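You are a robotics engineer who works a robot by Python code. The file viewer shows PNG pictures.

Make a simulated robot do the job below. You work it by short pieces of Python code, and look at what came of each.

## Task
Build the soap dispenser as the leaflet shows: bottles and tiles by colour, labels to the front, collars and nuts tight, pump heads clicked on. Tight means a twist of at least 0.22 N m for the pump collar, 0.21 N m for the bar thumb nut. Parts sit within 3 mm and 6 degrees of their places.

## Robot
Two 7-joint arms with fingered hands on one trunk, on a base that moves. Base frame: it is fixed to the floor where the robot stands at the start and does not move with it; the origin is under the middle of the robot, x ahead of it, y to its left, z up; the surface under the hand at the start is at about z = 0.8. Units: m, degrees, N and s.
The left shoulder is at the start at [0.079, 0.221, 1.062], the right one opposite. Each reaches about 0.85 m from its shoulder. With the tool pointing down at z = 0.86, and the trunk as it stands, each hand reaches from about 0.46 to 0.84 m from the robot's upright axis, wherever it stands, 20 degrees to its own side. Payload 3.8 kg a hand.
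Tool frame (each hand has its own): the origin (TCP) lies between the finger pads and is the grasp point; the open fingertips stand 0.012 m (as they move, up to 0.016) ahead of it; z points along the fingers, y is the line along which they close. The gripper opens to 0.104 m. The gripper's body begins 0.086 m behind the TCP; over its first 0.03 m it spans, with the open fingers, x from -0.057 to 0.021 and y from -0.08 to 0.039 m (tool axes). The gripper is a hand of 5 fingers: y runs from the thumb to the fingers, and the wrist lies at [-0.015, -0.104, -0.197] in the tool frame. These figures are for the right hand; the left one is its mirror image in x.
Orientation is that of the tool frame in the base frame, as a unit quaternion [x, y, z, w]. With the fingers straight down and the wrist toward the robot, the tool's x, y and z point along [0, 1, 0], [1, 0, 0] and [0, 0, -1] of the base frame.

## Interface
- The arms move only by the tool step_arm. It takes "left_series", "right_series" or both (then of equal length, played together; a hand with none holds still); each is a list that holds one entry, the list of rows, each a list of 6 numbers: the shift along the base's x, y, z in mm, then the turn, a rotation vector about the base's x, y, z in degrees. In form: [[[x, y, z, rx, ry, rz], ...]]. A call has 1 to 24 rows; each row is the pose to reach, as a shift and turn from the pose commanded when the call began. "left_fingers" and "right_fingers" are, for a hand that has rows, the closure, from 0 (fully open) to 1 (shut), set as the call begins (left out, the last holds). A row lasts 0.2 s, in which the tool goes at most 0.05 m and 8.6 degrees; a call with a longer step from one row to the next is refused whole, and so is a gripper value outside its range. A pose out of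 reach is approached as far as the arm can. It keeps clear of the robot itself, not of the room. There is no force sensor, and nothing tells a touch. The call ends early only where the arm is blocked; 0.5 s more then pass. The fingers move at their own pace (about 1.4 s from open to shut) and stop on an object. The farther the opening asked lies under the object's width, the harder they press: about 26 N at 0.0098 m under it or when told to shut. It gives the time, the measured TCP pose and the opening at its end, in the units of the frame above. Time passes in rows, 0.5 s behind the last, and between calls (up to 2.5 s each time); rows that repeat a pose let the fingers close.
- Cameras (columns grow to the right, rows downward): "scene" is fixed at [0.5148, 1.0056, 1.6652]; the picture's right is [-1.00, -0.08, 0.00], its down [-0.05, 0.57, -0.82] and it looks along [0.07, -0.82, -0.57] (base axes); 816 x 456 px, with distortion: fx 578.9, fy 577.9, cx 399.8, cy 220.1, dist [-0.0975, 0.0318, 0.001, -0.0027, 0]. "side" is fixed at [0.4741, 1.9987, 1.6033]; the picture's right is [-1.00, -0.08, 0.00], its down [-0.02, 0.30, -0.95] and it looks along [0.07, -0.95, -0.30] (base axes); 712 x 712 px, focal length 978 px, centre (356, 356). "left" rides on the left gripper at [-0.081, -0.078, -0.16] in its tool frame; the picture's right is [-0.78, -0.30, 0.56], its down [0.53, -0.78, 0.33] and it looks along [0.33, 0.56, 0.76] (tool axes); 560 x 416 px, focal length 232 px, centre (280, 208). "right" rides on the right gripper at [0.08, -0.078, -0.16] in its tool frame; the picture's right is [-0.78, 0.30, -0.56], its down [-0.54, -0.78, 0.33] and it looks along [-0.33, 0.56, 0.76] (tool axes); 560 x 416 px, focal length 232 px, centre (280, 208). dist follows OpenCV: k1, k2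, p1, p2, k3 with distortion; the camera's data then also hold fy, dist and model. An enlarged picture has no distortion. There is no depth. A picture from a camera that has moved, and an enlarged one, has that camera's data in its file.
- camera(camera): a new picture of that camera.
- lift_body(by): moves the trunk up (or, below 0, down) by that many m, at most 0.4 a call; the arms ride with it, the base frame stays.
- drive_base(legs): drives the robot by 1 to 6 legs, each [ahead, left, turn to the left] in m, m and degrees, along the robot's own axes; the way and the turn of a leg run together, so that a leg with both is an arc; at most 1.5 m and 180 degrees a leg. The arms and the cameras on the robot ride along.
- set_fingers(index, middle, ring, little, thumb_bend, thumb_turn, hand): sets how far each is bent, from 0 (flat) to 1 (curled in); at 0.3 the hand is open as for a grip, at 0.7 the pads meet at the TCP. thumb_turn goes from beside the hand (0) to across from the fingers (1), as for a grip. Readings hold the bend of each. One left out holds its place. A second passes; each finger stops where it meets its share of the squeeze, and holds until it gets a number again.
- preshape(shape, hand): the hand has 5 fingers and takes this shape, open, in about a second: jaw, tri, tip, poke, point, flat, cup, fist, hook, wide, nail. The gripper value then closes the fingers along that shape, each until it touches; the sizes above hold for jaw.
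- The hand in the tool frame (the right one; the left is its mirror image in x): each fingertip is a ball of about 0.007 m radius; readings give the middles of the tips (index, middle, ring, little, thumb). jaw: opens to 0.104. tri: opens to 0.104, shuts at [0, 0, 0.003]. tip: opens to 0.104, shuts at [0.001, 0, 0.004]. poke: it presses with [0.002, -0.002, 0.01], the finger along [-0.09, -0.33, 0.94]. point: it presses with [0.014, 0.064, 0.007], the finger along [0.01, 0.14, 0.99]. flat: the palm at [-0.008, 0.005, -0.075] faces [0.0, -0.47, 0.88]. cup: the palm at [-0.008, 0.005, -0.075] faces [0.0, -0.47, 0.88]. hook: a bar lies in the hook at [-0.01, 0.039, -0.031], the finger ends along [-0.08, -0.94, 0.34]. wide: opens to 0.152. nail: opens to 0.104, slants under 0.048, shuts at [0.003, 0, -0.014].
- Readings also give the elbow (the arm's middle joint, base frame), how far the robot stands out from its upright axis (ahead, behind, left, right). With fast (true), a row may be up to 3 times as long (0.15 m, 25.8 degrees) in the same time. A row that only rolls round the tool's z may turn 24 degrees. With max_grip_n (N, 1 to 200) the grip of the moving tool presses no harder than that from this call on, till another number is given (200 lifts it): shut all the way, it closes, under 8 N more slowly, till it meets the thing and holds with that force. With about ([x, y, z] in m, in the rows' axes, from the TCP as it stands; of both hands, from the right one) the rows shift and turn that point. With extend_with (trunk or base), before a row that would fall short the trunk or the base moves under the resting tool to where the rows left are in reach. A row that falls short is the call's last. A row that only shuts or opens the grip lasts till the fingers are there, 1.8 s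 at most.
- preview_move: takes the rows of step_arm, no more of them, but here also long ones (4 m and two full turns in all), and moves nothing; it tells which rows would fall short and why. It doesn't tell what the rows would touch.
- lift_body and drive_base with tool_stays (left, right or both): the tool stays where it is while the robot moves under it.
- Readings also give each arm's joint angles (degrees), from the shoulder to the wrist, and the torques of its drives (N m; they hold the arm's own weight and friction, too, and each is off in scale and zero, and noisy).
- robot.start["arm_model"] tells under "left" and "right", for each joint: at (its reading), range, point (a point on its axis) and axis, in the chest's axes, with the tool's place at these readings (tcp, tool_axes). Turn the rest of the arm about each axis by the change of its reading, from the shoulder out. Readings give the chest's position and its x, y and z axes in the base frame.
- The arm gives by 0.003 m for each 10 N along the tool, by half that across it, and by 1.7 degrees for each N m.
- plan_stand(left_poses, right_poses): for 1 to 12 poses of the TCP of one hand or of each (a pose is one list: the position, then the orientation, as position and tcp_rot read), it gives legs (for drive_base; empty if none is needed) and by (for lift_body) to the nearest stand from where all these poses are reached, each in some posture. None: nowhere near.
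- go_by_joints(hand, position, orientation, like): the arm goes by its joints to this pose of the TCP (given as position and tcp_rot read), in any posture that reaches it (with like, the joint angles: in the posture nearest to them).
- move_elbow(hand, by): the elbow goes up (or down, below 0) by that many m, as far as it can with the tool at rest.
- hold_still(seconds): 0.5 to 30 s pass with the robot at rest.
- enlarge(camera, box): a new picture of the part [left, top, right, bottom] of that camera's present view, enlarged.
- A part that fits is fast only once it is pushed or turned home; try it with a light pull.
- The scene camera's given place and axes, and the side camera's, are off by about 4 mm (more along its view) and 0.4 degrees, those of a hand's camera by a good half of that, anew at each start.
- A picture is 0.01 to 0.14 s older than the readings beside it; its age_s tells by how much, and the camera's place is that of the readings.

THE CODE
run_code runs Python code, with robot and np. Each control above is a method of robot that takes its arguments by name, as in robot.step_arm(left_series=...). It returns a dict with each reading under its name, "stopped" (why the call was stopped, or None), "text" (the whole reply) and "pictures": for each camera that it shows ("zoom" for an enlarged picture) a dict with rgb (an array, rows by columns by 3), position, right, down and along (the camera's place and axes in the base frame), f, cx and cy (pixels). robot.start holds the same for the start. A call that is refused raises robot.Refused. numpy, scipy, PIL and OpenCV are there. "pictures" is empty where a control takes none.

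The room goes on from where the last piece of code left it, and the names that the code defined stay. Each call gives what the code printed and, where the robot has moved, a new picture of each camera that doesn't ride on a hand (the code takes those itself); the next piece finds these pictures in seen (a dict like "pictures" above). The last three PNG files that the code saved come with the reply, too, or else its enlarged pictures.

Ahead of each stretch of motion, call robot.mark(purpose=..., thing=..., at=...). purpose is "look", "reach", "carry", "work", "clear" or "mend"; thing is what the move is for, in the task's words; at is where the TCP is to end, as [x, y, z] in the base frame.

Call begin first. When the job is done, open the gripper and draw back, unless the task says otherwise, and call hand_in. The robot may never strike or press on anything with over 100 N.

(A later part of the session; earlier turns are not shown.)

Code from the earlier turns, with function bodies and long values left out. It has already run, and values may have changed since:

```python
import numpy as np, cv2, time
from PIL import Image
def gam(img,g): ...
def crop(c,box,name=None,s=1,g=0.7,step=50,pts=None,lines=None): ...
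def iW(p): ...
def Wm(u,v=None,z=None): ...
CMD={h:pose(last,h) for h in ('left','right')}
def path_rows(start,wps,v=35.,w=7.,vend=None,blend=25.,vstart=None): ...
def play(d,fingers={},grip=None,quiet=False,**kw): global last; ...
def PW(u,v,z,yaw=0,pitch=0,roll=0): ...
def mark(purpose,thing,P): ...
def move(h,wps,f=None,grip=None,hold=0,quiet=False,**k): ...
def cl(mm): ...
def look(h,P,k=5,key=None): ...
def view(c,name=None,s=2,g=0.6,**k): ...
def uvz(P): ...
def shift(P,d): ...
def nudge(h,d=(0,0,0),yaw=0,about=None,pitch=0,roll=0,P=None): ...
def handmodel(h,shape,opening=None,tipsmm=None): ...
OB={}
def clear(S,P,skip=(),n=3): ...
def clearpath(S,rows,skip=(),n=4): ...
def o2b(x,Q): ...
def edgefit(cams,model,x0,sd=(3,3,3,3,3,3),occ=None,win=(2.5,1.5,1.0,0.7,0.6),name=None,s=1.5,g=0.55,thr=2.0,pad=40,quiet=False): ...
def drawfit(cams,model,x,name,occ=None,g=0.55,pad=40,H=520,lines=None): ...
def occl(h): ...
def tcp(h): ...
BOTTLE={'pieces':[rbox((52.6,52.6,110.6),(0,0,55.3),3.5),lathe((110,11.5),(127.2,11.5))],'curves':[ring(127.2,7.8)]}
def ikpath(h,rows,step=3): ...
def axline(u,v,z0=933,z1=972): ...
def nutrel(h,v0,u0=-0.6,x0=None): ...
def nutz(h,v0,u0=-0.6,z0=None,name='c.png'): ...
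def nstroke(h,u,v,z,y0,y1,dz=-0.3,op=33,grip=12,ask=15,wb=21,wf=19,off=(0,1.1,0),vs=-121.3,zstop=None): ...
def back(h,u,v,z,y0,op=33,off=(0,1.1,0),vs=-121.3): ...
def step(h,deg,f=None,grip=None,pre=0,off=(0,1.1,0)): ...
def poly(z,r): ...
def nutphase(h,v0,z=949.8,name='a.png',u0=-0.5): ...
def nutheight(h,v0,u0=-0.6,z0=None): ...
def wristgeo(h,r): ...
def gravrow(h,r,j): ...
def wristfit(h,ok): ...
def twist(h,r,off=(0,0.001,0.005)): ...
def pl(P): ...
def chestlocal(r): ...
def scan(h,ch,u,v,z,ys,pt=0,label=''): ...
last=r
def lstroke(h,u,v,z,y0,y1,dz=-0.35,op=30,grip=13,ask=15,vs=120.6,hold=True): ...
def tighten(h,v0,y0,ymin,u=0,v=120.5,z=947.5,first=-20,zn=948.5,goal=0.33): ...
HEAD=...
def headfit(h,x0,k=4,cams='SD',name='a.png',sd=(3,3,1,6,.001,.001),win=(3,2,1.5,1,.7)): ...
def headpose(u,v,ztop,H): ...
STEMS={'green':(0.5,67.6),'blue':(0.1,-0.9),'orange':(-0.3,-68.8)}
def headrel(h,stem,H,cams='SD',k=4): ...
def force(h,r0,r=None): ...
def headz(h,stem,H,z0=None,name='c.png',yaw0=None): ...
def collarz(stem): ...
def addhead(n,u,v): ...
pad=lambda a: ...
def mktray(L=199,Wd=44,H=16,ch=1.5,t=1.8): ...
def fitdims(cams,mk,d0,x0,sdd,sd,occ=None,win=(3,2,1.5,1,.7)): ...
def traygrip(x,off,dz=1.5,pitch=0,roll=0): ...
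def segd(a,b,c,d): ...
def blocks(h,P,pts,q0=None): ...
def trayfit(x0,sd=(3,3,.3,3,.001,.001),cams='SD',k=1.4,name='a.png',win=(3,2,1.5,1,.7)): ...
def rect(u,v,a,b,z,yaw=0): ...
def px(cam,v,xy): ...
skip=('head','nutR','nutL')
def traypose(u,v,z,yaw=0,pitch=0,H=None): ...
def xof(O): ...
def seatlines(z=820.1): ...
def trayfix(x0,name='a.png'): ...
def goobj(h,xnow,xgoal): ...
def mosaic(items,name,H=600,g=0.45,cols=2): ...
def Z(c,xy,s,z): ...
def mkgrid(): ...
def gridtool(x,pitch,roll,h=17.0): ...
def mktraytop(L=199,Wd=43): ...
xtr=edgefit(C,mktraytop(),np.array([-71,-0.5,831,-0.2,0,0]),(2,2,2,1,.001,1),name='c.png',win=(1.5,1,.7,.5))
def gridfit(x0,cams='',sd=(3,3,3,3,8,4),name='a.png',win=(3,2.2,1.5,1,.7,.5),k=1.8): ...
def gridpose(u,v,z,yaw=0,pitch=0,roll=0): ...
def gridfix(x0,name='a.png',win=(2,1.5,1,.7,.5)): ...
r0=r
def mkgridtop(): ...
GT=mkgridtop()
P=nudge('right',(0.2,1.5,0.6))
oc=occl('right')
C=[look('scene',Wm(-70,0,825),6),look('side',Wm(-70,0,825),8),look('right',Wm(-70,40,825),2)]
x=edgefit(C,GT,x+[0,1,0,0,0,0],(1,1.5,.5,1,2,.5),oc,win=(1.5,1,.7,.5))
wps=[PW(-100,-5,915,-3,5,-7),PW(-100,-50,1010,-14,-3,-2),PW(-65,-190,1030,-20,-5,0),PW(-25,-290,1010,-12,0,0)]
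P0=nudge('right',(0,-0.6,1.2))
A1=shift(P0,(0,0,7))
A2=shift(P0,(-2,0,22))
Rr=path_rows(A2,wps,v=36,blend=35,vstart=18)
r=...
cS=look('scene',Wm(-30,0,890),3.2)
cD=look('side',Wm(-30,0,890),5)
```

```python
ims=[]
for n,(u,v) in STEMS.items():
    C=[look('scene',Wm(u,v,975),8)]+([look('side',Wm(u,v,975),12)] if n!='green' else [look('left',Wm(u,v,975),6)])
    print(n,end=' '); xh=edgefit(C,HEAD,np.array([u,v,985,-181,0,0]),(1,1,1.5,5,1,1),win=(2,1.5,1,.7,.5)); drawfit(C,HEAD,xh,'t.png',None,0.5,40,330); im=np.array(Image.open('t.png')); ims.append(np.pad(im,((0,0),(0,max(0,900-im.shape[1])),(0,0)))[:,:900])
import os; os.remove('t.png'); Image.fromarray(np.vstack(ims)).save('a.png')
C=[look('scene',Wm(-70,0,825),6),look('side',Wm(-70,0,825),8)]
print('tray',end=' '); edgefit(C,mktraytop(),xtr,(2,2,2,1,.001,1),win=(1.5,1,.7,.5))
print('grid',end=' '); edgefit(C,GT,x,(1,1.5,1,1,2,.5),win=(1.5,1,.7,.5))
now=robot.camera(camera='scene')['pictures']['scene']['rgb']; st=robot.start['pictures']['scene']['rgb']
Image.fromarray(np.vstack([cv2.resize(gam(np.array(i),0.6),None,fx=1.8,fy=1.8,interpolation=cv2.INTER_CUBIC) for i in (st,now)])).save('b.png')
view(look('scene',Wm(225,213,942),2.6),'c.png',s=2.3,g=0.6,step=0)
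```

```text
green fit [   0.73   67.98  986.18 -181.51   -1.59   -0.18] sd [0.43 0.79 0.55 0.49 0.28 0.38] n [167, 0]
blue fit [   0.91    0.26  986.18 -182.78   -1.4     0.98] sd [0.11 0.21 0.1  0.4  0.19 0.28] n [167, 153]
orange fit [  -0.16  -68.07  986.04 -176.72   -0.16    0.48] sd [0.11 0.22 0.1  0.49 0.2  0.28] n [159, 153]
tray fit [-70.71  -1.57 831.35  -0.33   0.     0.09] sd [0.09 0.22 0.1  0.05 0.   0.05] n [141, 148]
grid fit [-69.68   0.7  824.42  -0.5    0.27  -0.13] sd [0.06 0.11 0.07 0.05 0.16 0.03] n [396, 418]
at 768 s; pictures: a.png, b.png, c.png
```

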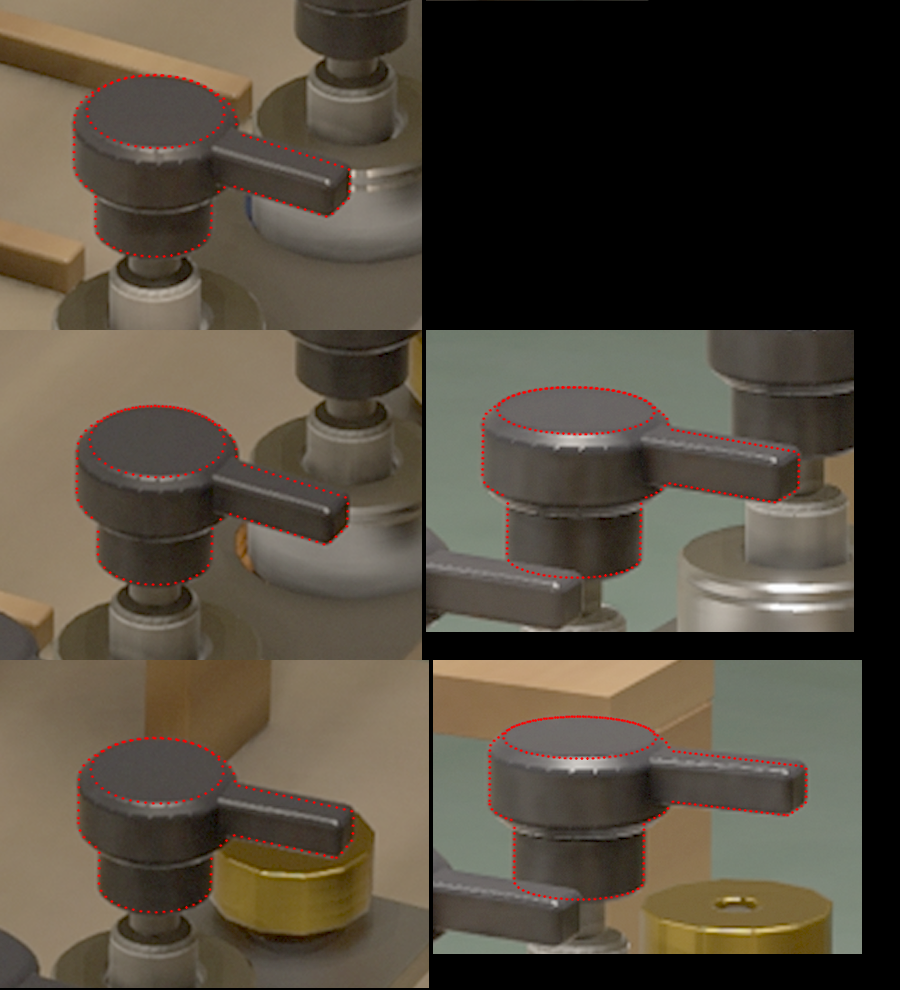

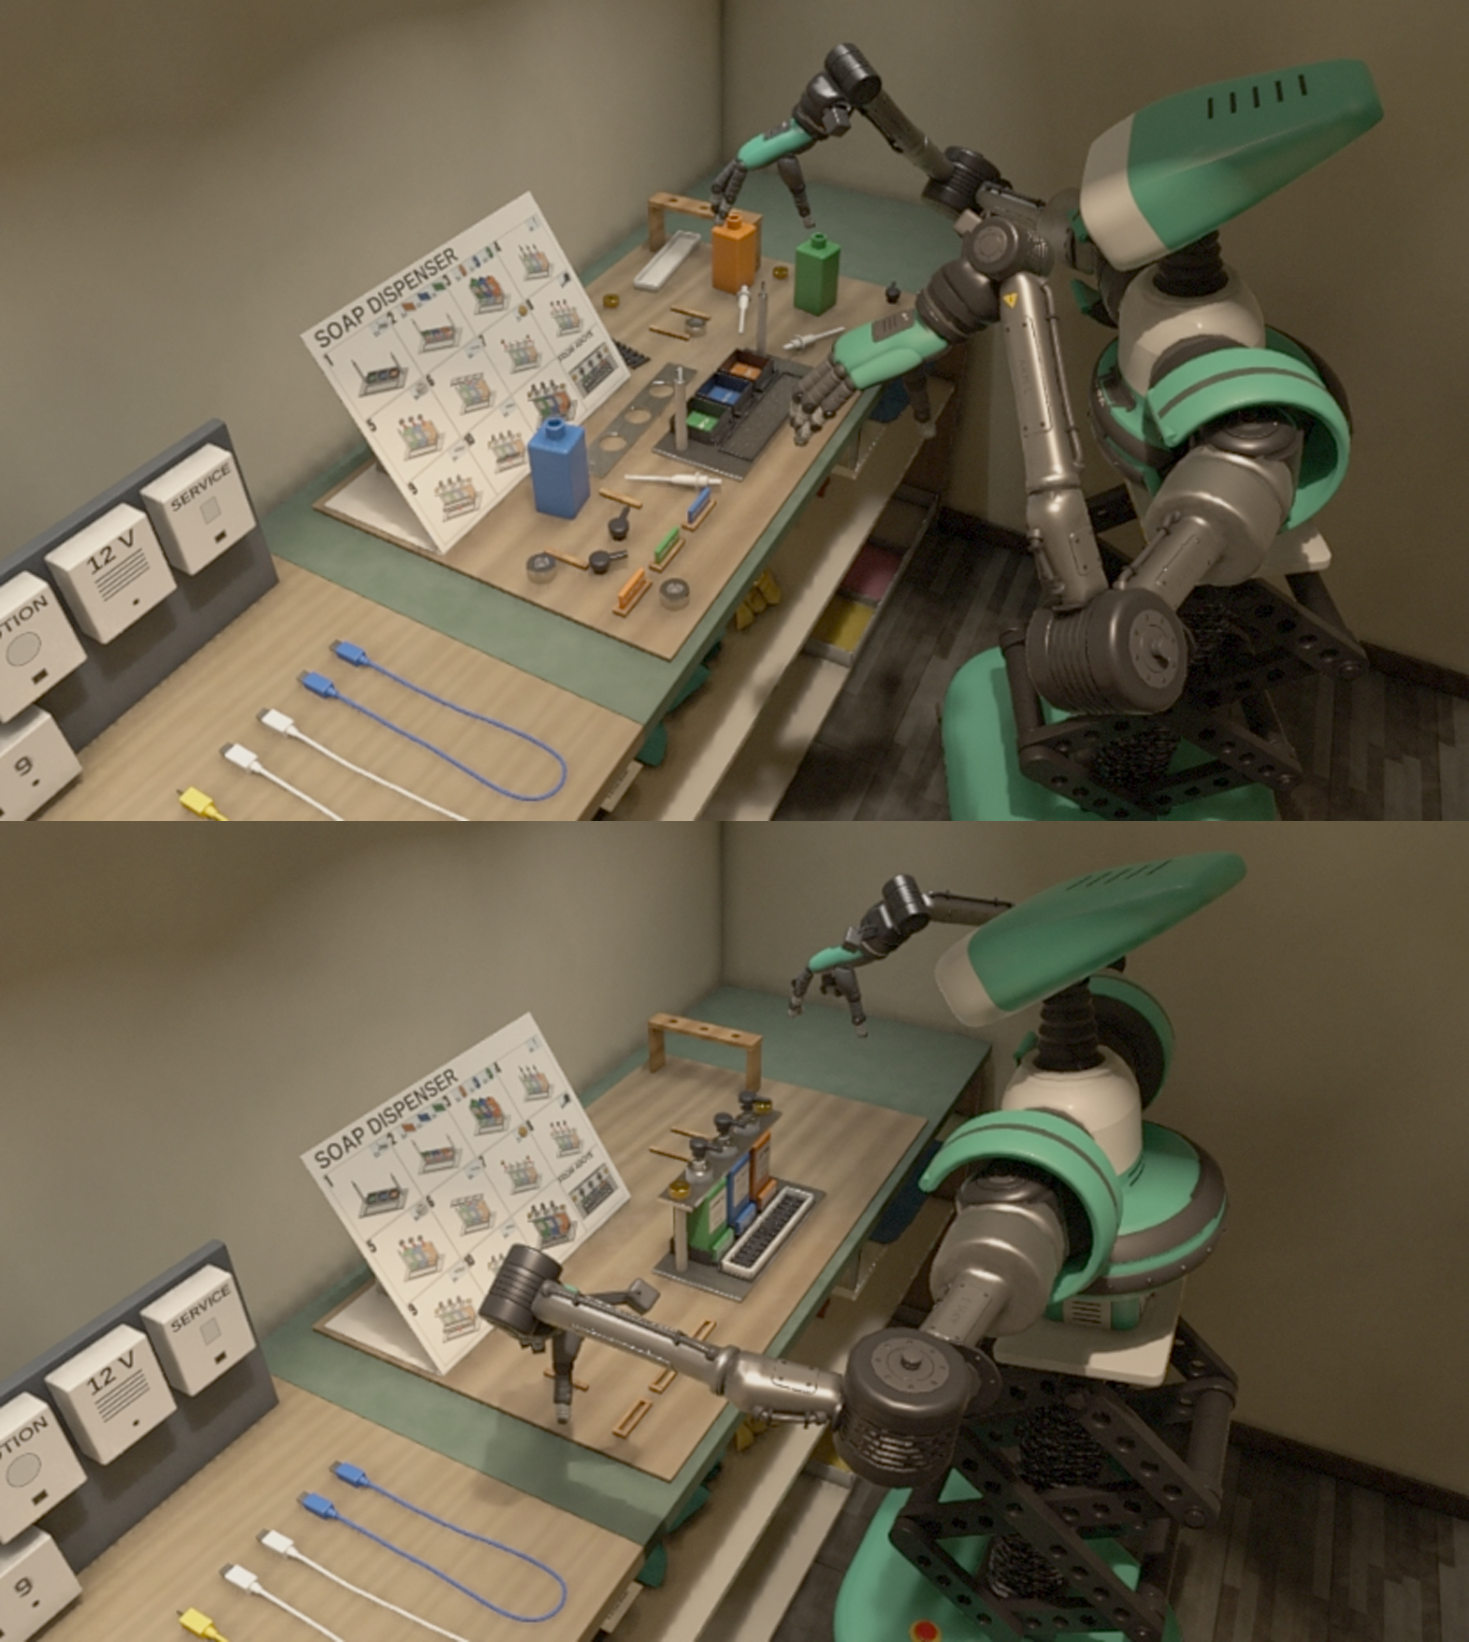

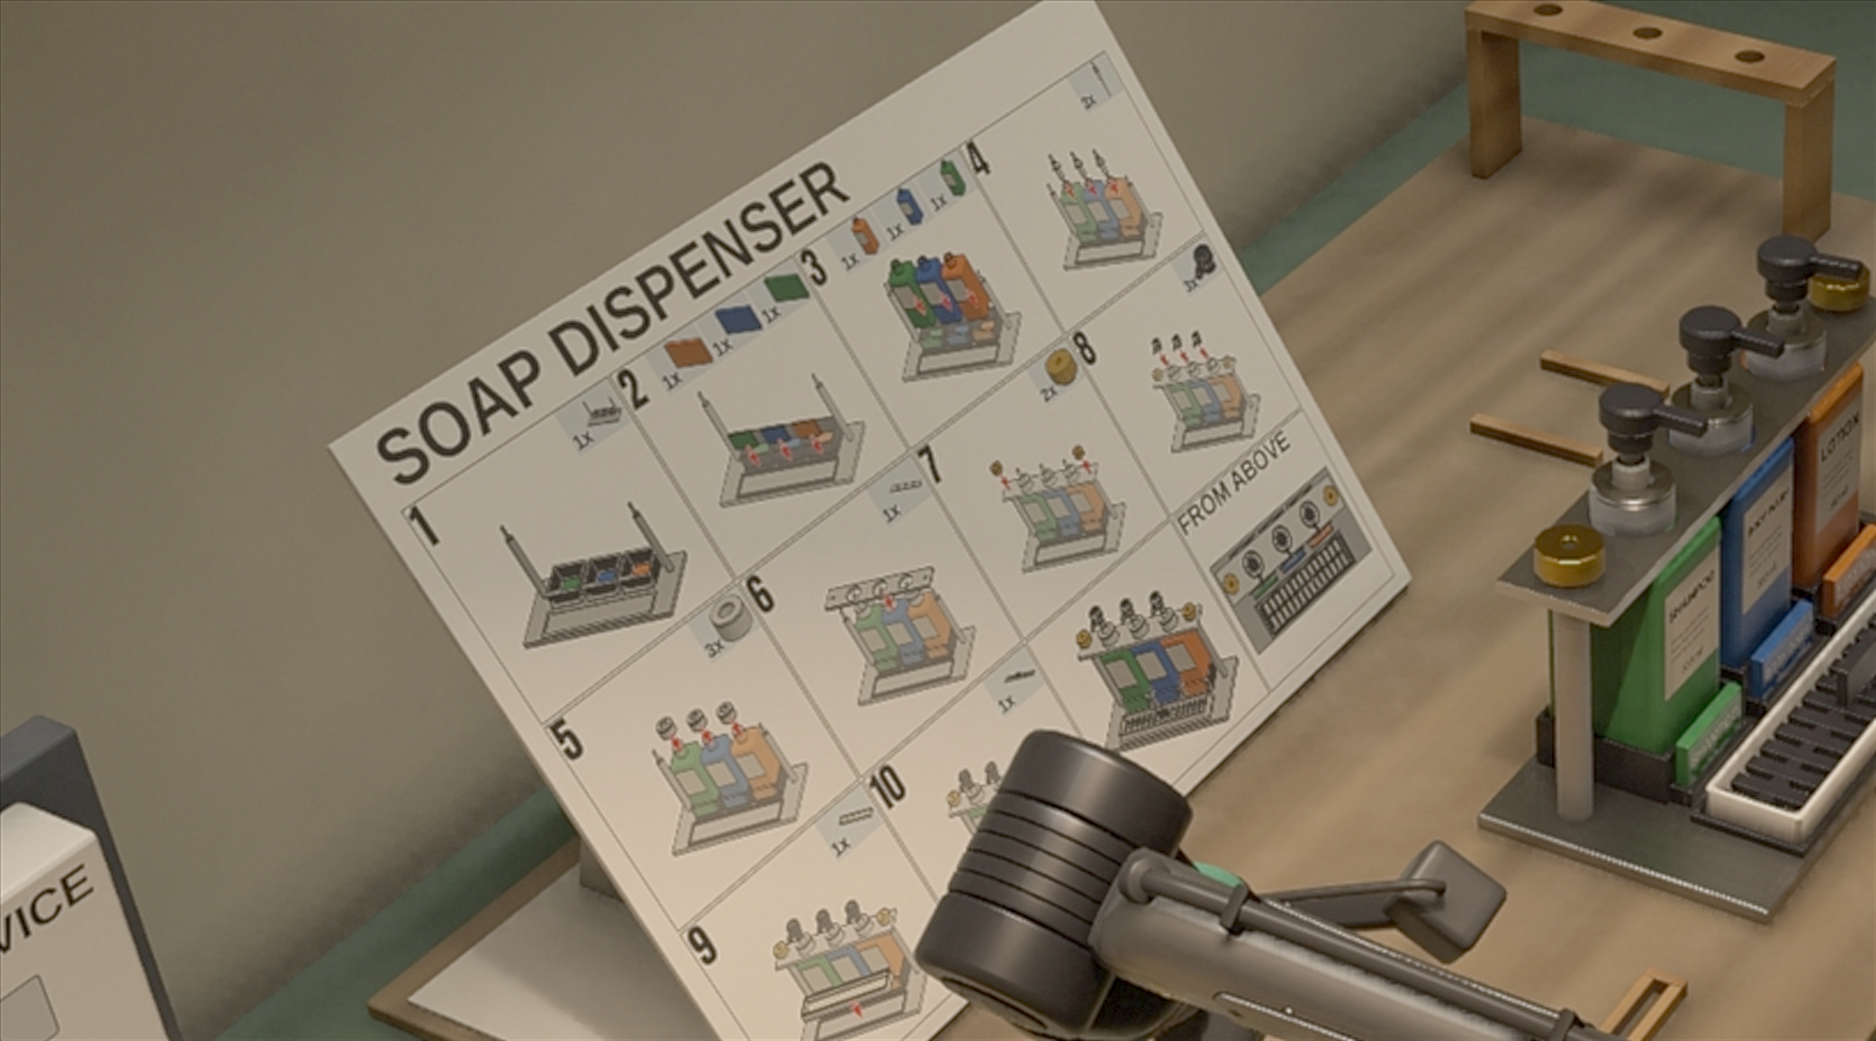

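```python
last=robot.hold_still.__self__.start if False else last
for n,(u,v) in STEMS.items():
    for cams in (['scene'],['side'],['scene','side']):
        if n=='green' and 'side' in cams: continue
        C=[look(c,Wm(u-10,v,978),{'scene':10,'side':14}[c]) for c in cams]
        xh=edgefit(C,HEAD,np.array([u,v+0.5,986.1,-180,0,0]),(1,1,.3,8,.001,.001),win=(2,1.5,1,.7,.5),quiet=True); print(n,cams,np.round(xh[:4],2))
pic=robot.camera(camera='right')['pictures']['right']; Image.fromarray(cv2.resize(gam(np.array(pic['rgb']),0.55),None,fx=2.5,fy=2.5,interpolation=cv2.INTER_CUBIC)).save('a.png')
mosaic([('scene',(-70,92,826),10,32),('scene',(-70,-92,826),10,32),('side',(-70,-92,826),12,32),('left',(-70,90,826),8,34)],'b.png')
```

```text
green ['scene'] [   0.78   68.16  986.2  -180.89]
blue ['scene'] [   1.1     0.17  986.17 -180.83]
blue ['side'] [   1.13   -0.01  986.21 -183.02]
blue ['scene', 'side'] [   1.14    0.05  986.17 -181.98]
orange ['scene'] [  -0.09  -68.12  986.17 -176.07]
orange ['side'] [  -0.22  -68.06  986.11 -179.09]
orange ['scene', 'side'] [  -0.06  -68.27  986.07 -176.37]
at 774 s; pictures: a.png, b.png
```

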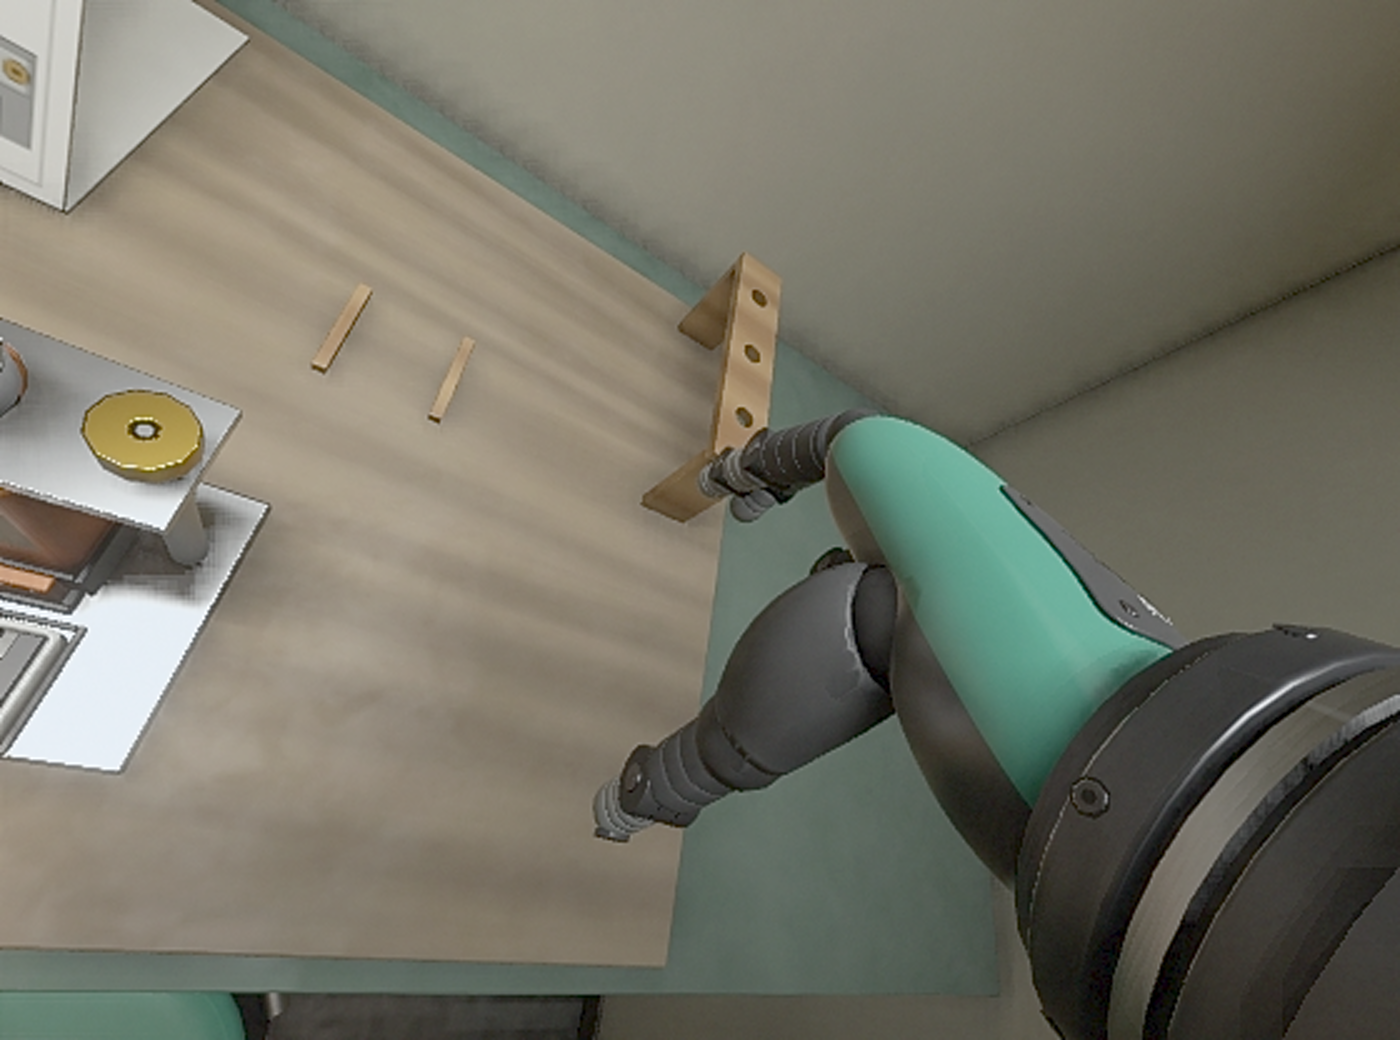

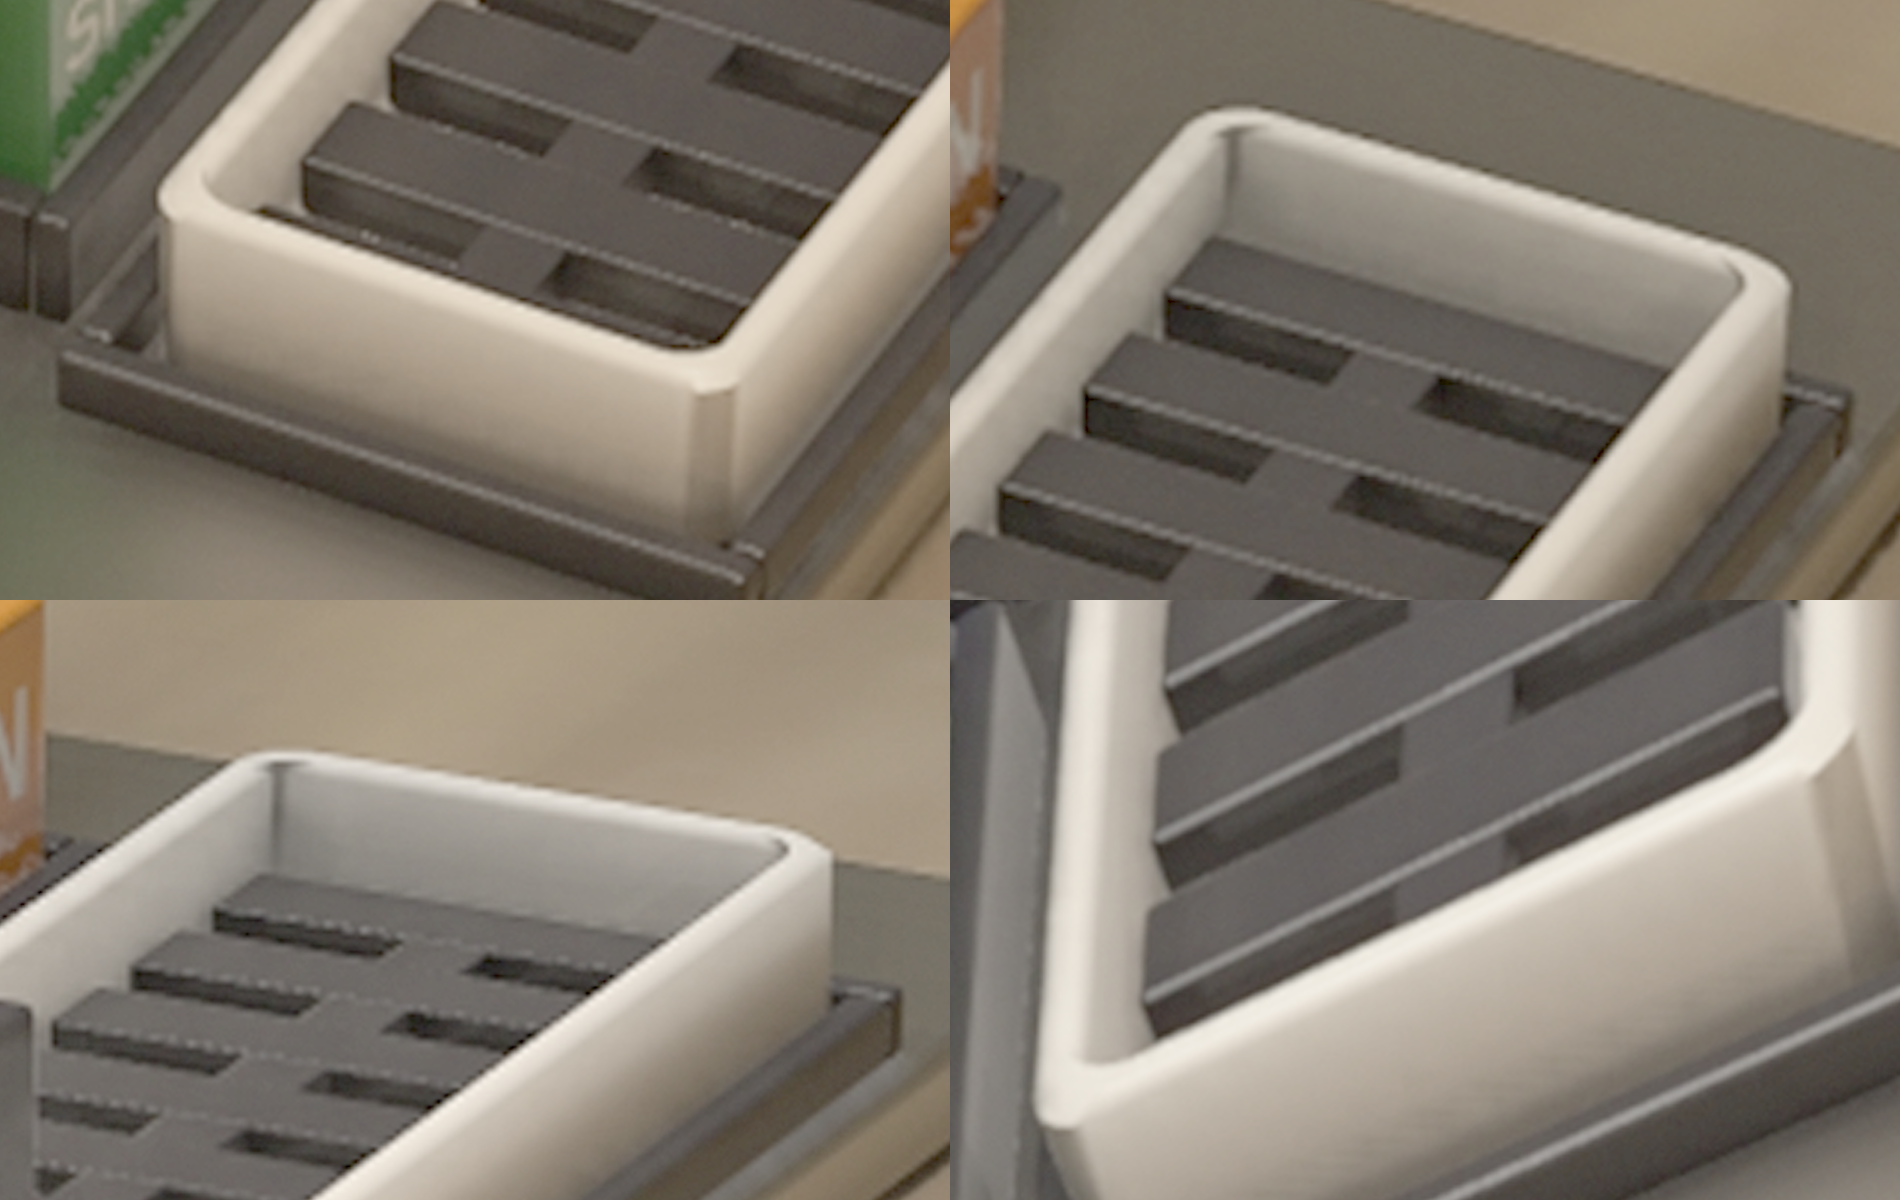

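```python
cS=look('scene',Wm(-25,0,880),5); cD=look('side',Wm(-25,0,880),8); cL=look('left',Wm(-25,20,860),4)
view(cS,'a.png',s=2.3,g=0.5); view(cD,'b.png',s=2,g=0.5)
cR=look('right',Wm(-26,-90,850),4); view(cR,'c.png',s=2.5,g=0.5)
print(type(BOTTLE),[ (k,len(v)) for k,v in BOTTLE.items()]); print([np.round(np.r_[q.min(0),q.max(0)],1) for q in BOTTLE['pieces']]); print([np.round(np.array(q),1) for q in BOTTLE.get('curves',[])][:3])
for k in ('b_green','b_blue','b_orange'): print(k,OB[k][1],np.degrees(np.arctan2(OB[k][3][1,0],OB[k][3][0,0])))
```

```text
<class 'dict'> [('pieces', 2), ('curves', 1)]
[array([-26.3, -26.3,   0. ,  26.3,  26.3, 110.6]), array([-11.5, -11.5, 110. ,  11.5,  11.5, 127.2])]
[array([[  7.8,   0. , 127.2],
       [  7.7,   1. , 127.2],
       [  7.5,   2. , 127.2],
       [  7.2,   3. , 127.2],
       [  6.8,   3.9, 127.2],
       [  6.2,   4.7, 127.2],
       [  5.5,   5.5, 127.2],
       [  4.7,   6.2, 127.2],
       [  3.9,   6.8, 127.2],
       [  3. ,   7.2, 127.2],
       [  2. ,   7.5, 127.2],
       [  1. ,   7.7, 127.2],
       [  0. ,   7.8, 127.2],
       [ -1. ,   7.7, 127.2],
       [ -2. ,   7.5, 127.2],
       [ -3. ,   7.2, 127.2],
       [ -3.9,   6.8, 127.2],
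       [ -4.7,   6.2, 127.2],
       [ -5.5,   5.5, 127.2],
       [ -6.2,   4.7, 127.2],
       [ -6.8,   3.9, 127.2],
       [ -7.2,   3. , 127.2],
       [ -7.5,   2. , 127.2],
       [ -7.7,   1. , 127.2],
       [ -7.8,   0. , 127.2],
       [ -7.7,  -1. , 127.2],
       [ -7.5,  -2. , 127.2],
       [ -7.2,  -3. , 127.2],
       [ -6.8,  -3.9, 127.2],
       [ -6.2,  -4.7, 127.2],
       [ -5.5,  -5.5, 127.2],
       [ -4.7,  -6.2, 127.2],
       [ -3.9,  -6.8, 127.2],
       [ -3. ,  -7.2, 127.2],
       [ -2. ,  -7.5, 127.2],
       [ -1. ,  -7.7, 127.2],
       [ -0. ,  -7.8, 127.2],
       [  1. ,  -7.7, 127.2],
       [  2. ,  -7.5, 127.2],
       [  3. ,  -7.2, 127.2],
       [  3.9,  -6.8, 127.2],
       [  4.7,  -6.2, 127.2],
       [  5.5,  -5.5, 127.2],
       [  6.2,  -4.7, 127.2],
       [  6.8,  -3.9, 127.2],
       [  7.2,  -3. , 127.2],
       [  7.5,  -2. , 127.2],
       [  7.7,  -1. , 127.2],
       [  7.8,  -0. , 127.2]])]
b_green [ -0.3  67.8 870.2] 0.0
b_blue [  0.5  -0.7 870.2] -1.4000000000000001
b_orange [ -0.3 -68.4 870.2] 0.0
at 778 s; pictures: a.png, b.png, c.png
```

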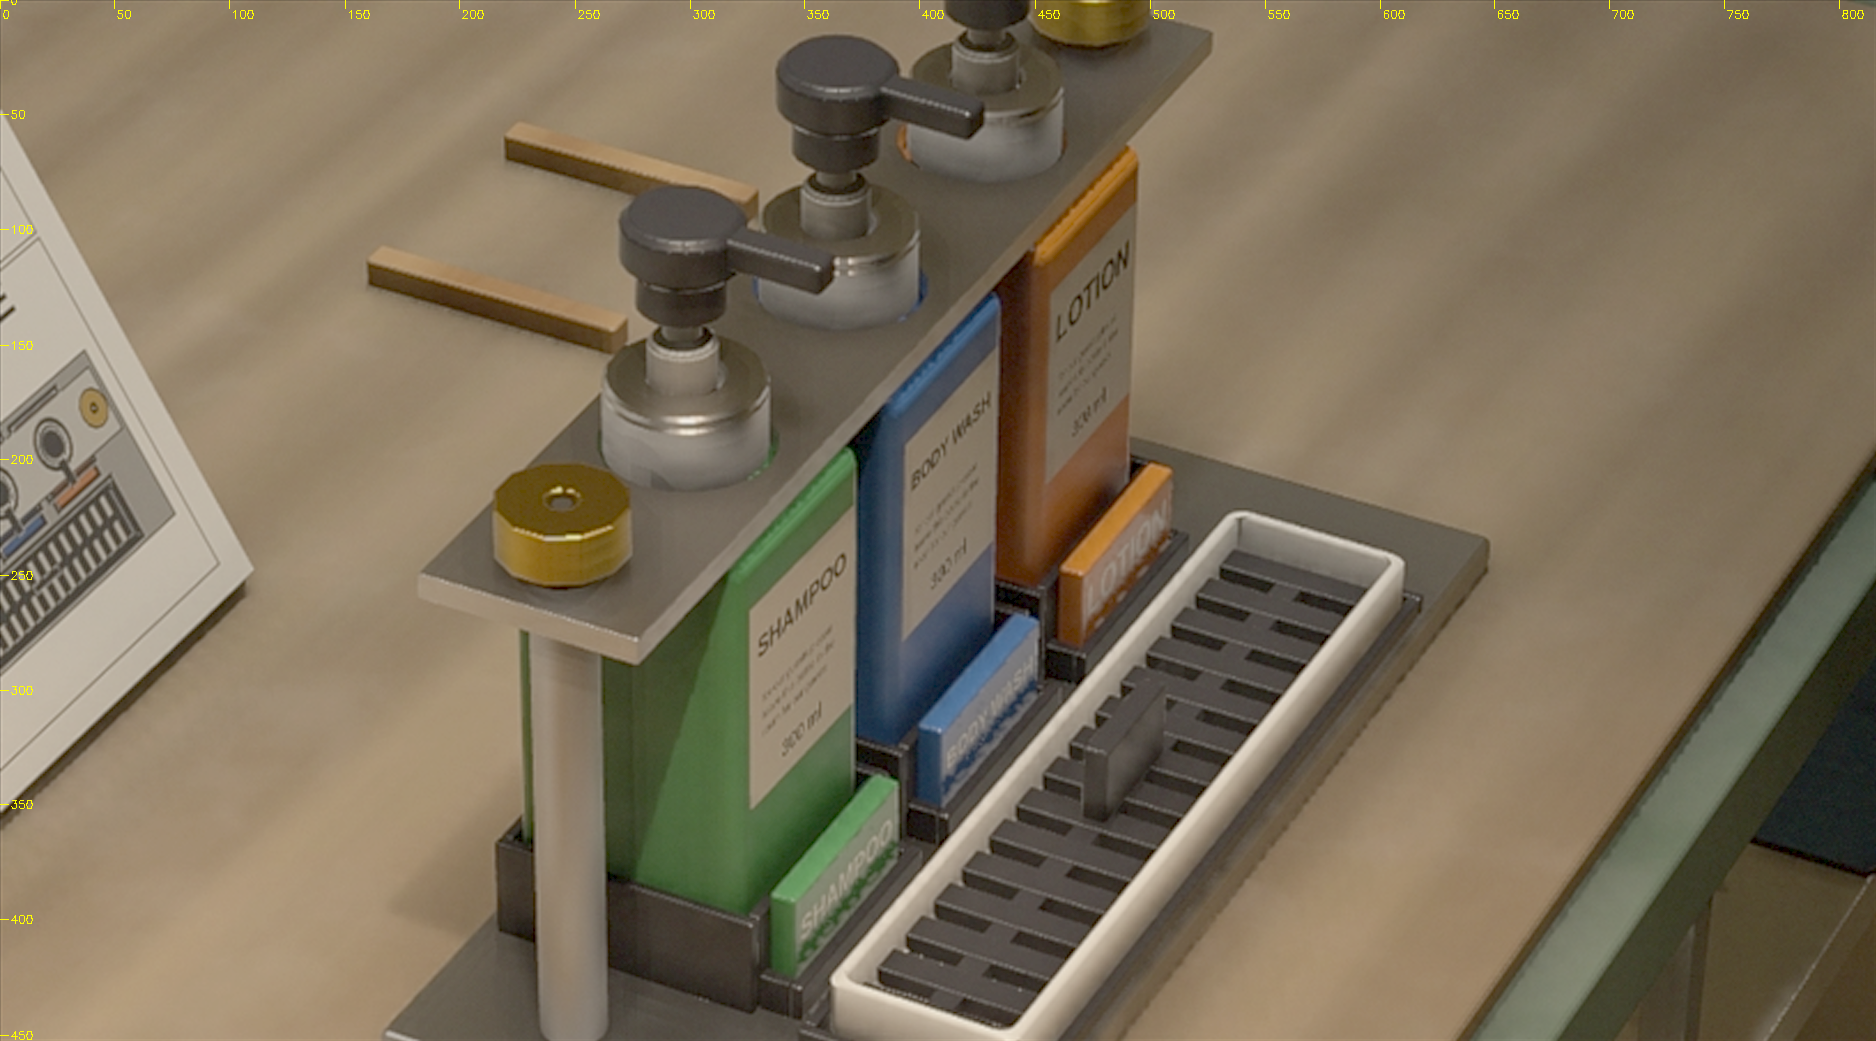

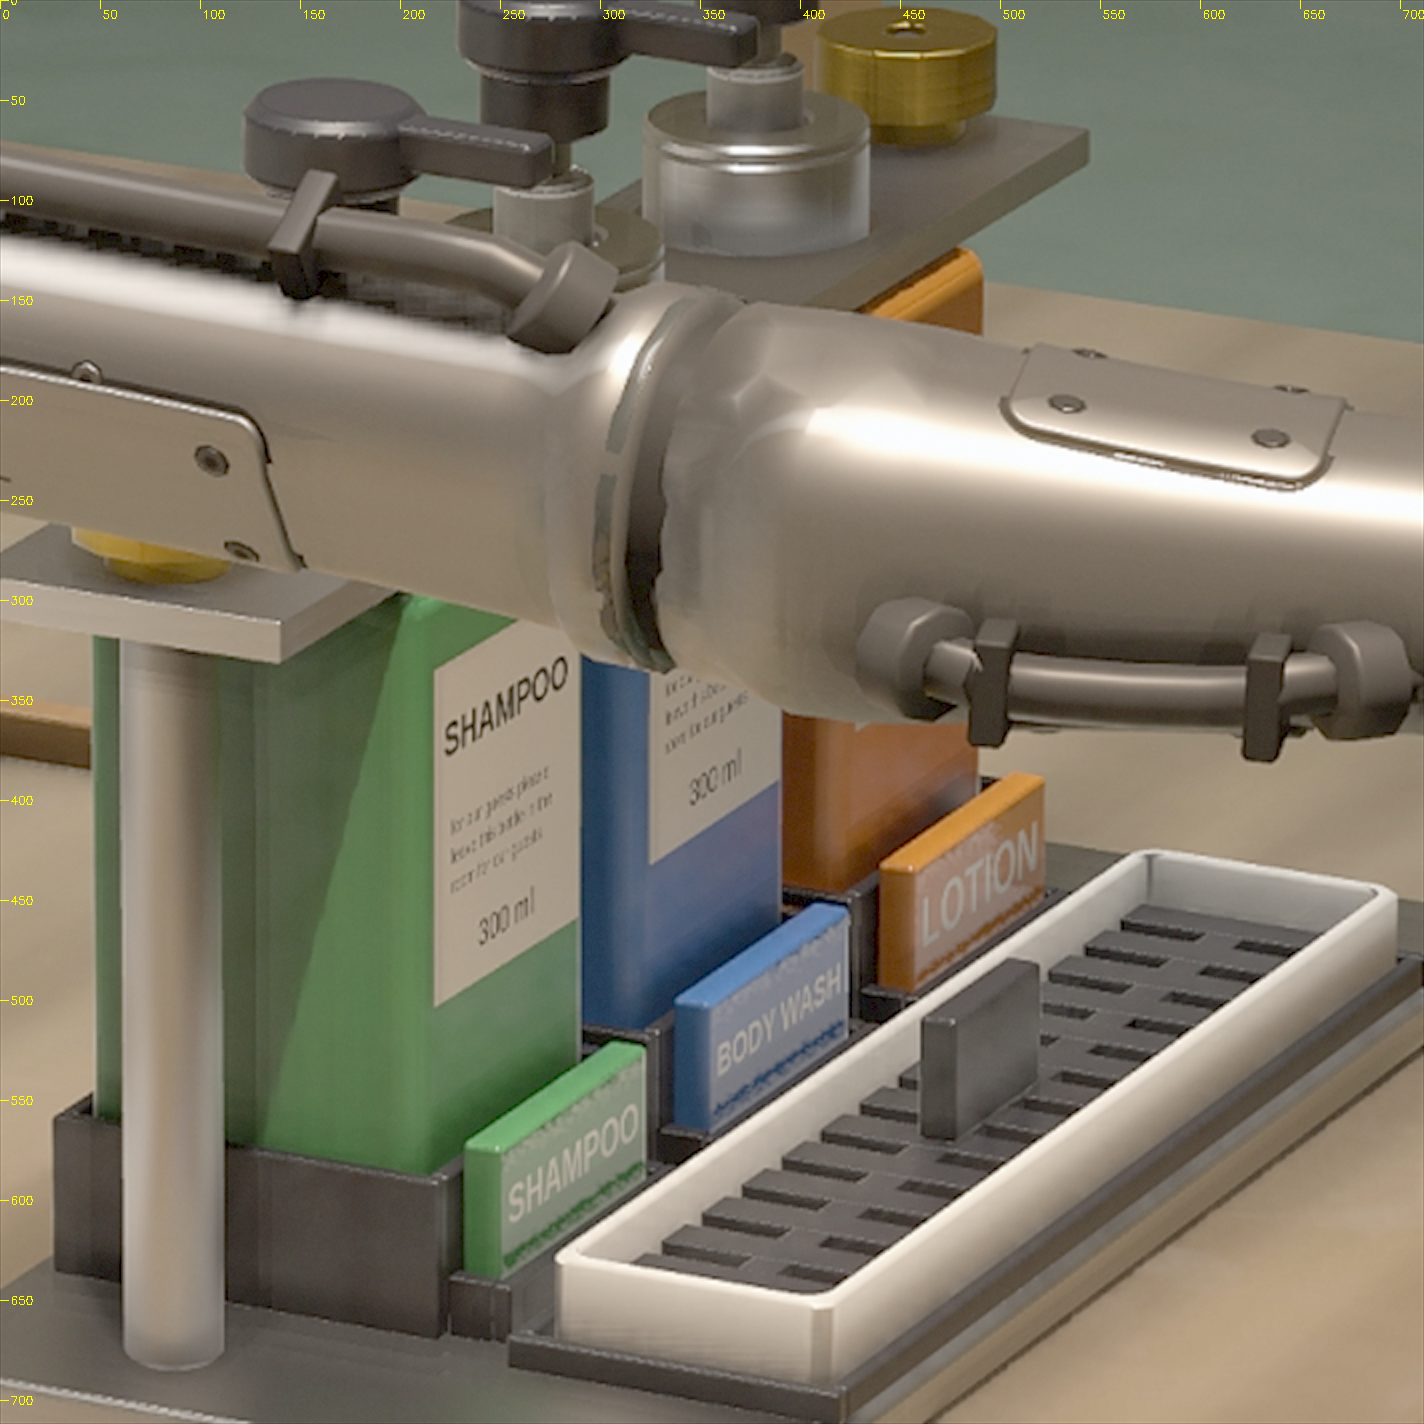

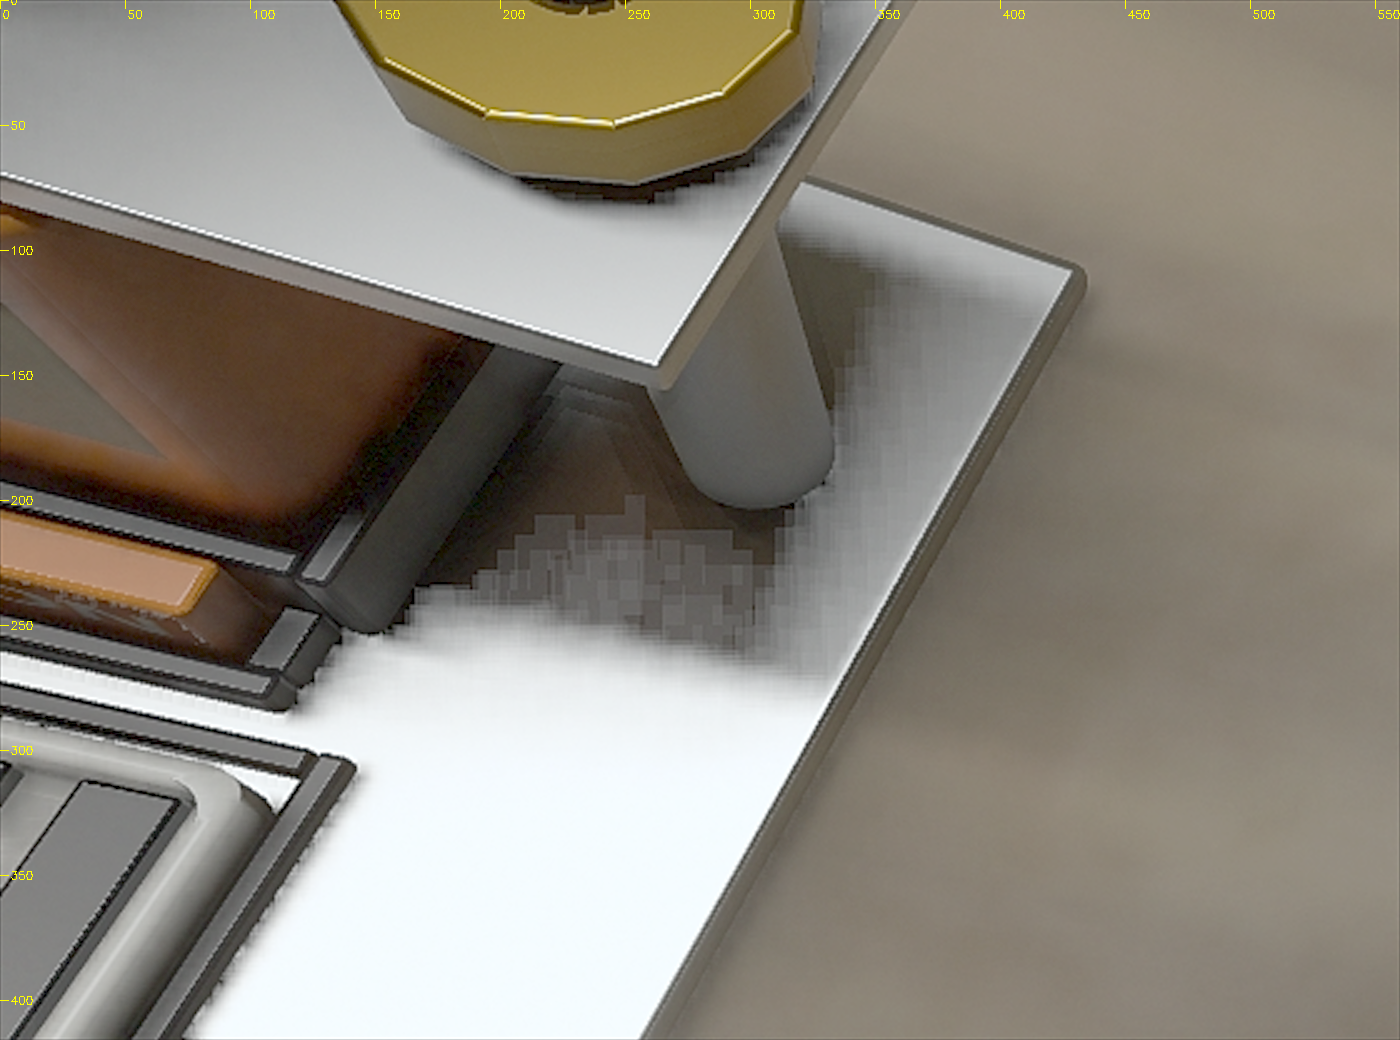

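```python
cS=look('scene',Wm(-25,0,880),5)
cor={'green':[(749,612),(854,506),(851,709),(751,808)],'blue':[(903,435),(998,350),(993,543),(902,640)],'orange':[(1047,291),(1135,205),(1129,392),(1045,485)]}
def onu(c,uv,u):
    a=iW(c.pos)*1000; d=iW(c.pos+c.ray(np.array(uv,float)))*1000-a; return a+d*(u-a[0])/d[0]
Q=np.array([onu(cS,np.array(p)/2.3,-26.6) for p in cor['green']]); print(np.round(Q,1))
wl=(Q[0,1]+Q[3,1]-Q[1,1]-Q[2,1])/2; zt_=(Q[0,2]+Q[1,2])/2; zb_=(Q[2,2]+Q[3,2])/2; print(wl,zt_,zb_)
LAB={'curves':[np.array([(-26.6,wl/2-1,zt_-880),(-26.6,-wl/2+1,zt_-880)]),np.array([(-26.6,wl/2-1,zb_-880),(-26.6,-wl/2+1,zb_-880)]),np.array([(-26.6,wl/2,zt_-881),(-26.6,wl/2,zb_-879)])]}
ims=[]
for n,(u,v) in STEMS.items():
    c=look('scene',Wm(-26,v,880),10)
    xb=edgefit([c],LAB,np.array([u,v,880,0,0,0]),(1.5,1.5,1.5,5,.001,.001),win=(2,1.5,1,.7,.5)); drawfit([c],LAB,xb,'t.png',None,0.5,30,600); ims.append(np.array(Image.open('t.png')))
os.remove('t.png'); Image.fromarray(np.hstack(ims)).save('a.png')
ims=[]
for n,(u,v) in STEMS.items():
    c=look('scene',Wm(u-10,v,978),10); xh=edgefit([c],HEAD,np.array([u,v+0.5,986.1,-180,0,0]),(1,1,.3,8,.001,.001),win=(2,1.5,1,.7,.5),quiet=True)
    p=c.proj(Wm(u-12,v,978)[None])[0]; kk=c.f/np.linalg.norm(Wm(u,v,978)-c.pos)/1000
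    L=[(o2b(np.r_[xh[:3],a,0,0],np.array([[14,3.5,-1.5],[33,3.5,-1.5],[33,-3.5,-1.5],[14,-3.5,-1.5]])),col) for a,col in ((-180.3,(0,255,0)),(-174.3,(255,0,0)))]
    ims.append(cv2.resize(crop(c,[p[0]-26*kk,p[1]-18*kk,p[0]+24*kk,p[1]+18*kk],s=640/(50*kk),g=0.45,step=None,lines=L),(640,460)))
Image.fromarray(np.hstack(ims)).save('b.png'); print([np.round(np.r_[q.min(0),q.max(0)],1) for q in HEAD['pieces']])
```

```text
[[-26.6  91.6 912.7]
 [-26.6  45.2 910.9]
 [-26.6  45.8 859.6]
 [-26.6  91.  863.1]]
45.75521935904658 911.7736060491327 861.3691400918829
fit [  0.18  66.44 880.08  -1.19   0.    -0.  ] sd [0.55 1.05 0.84 0.27 0.   0.  ] n [101]
fit [  0.26  -1.48 880.15   0.14   0.     0.  ] sd [0.54 1.08 0.82 0.27 0.   0.  ] n [98]
fit [ -0.67 -69.6  880.2    0.15   0.     0.  ] sd [0.52 1.11 0.79 0.27 0.   0.  ] n [97]
[array([-12.6, -12.6,  -9.7,  12.6,  12.6,   0. ]), array([ -9.1,  -9.1, -21. ,   9.1,   9.1,  -9.7]), array([ 9. , -3.4, -6.9, 33. ,  3.4, -1.3])]
at 782 s; pictures: a.png, b.png
```

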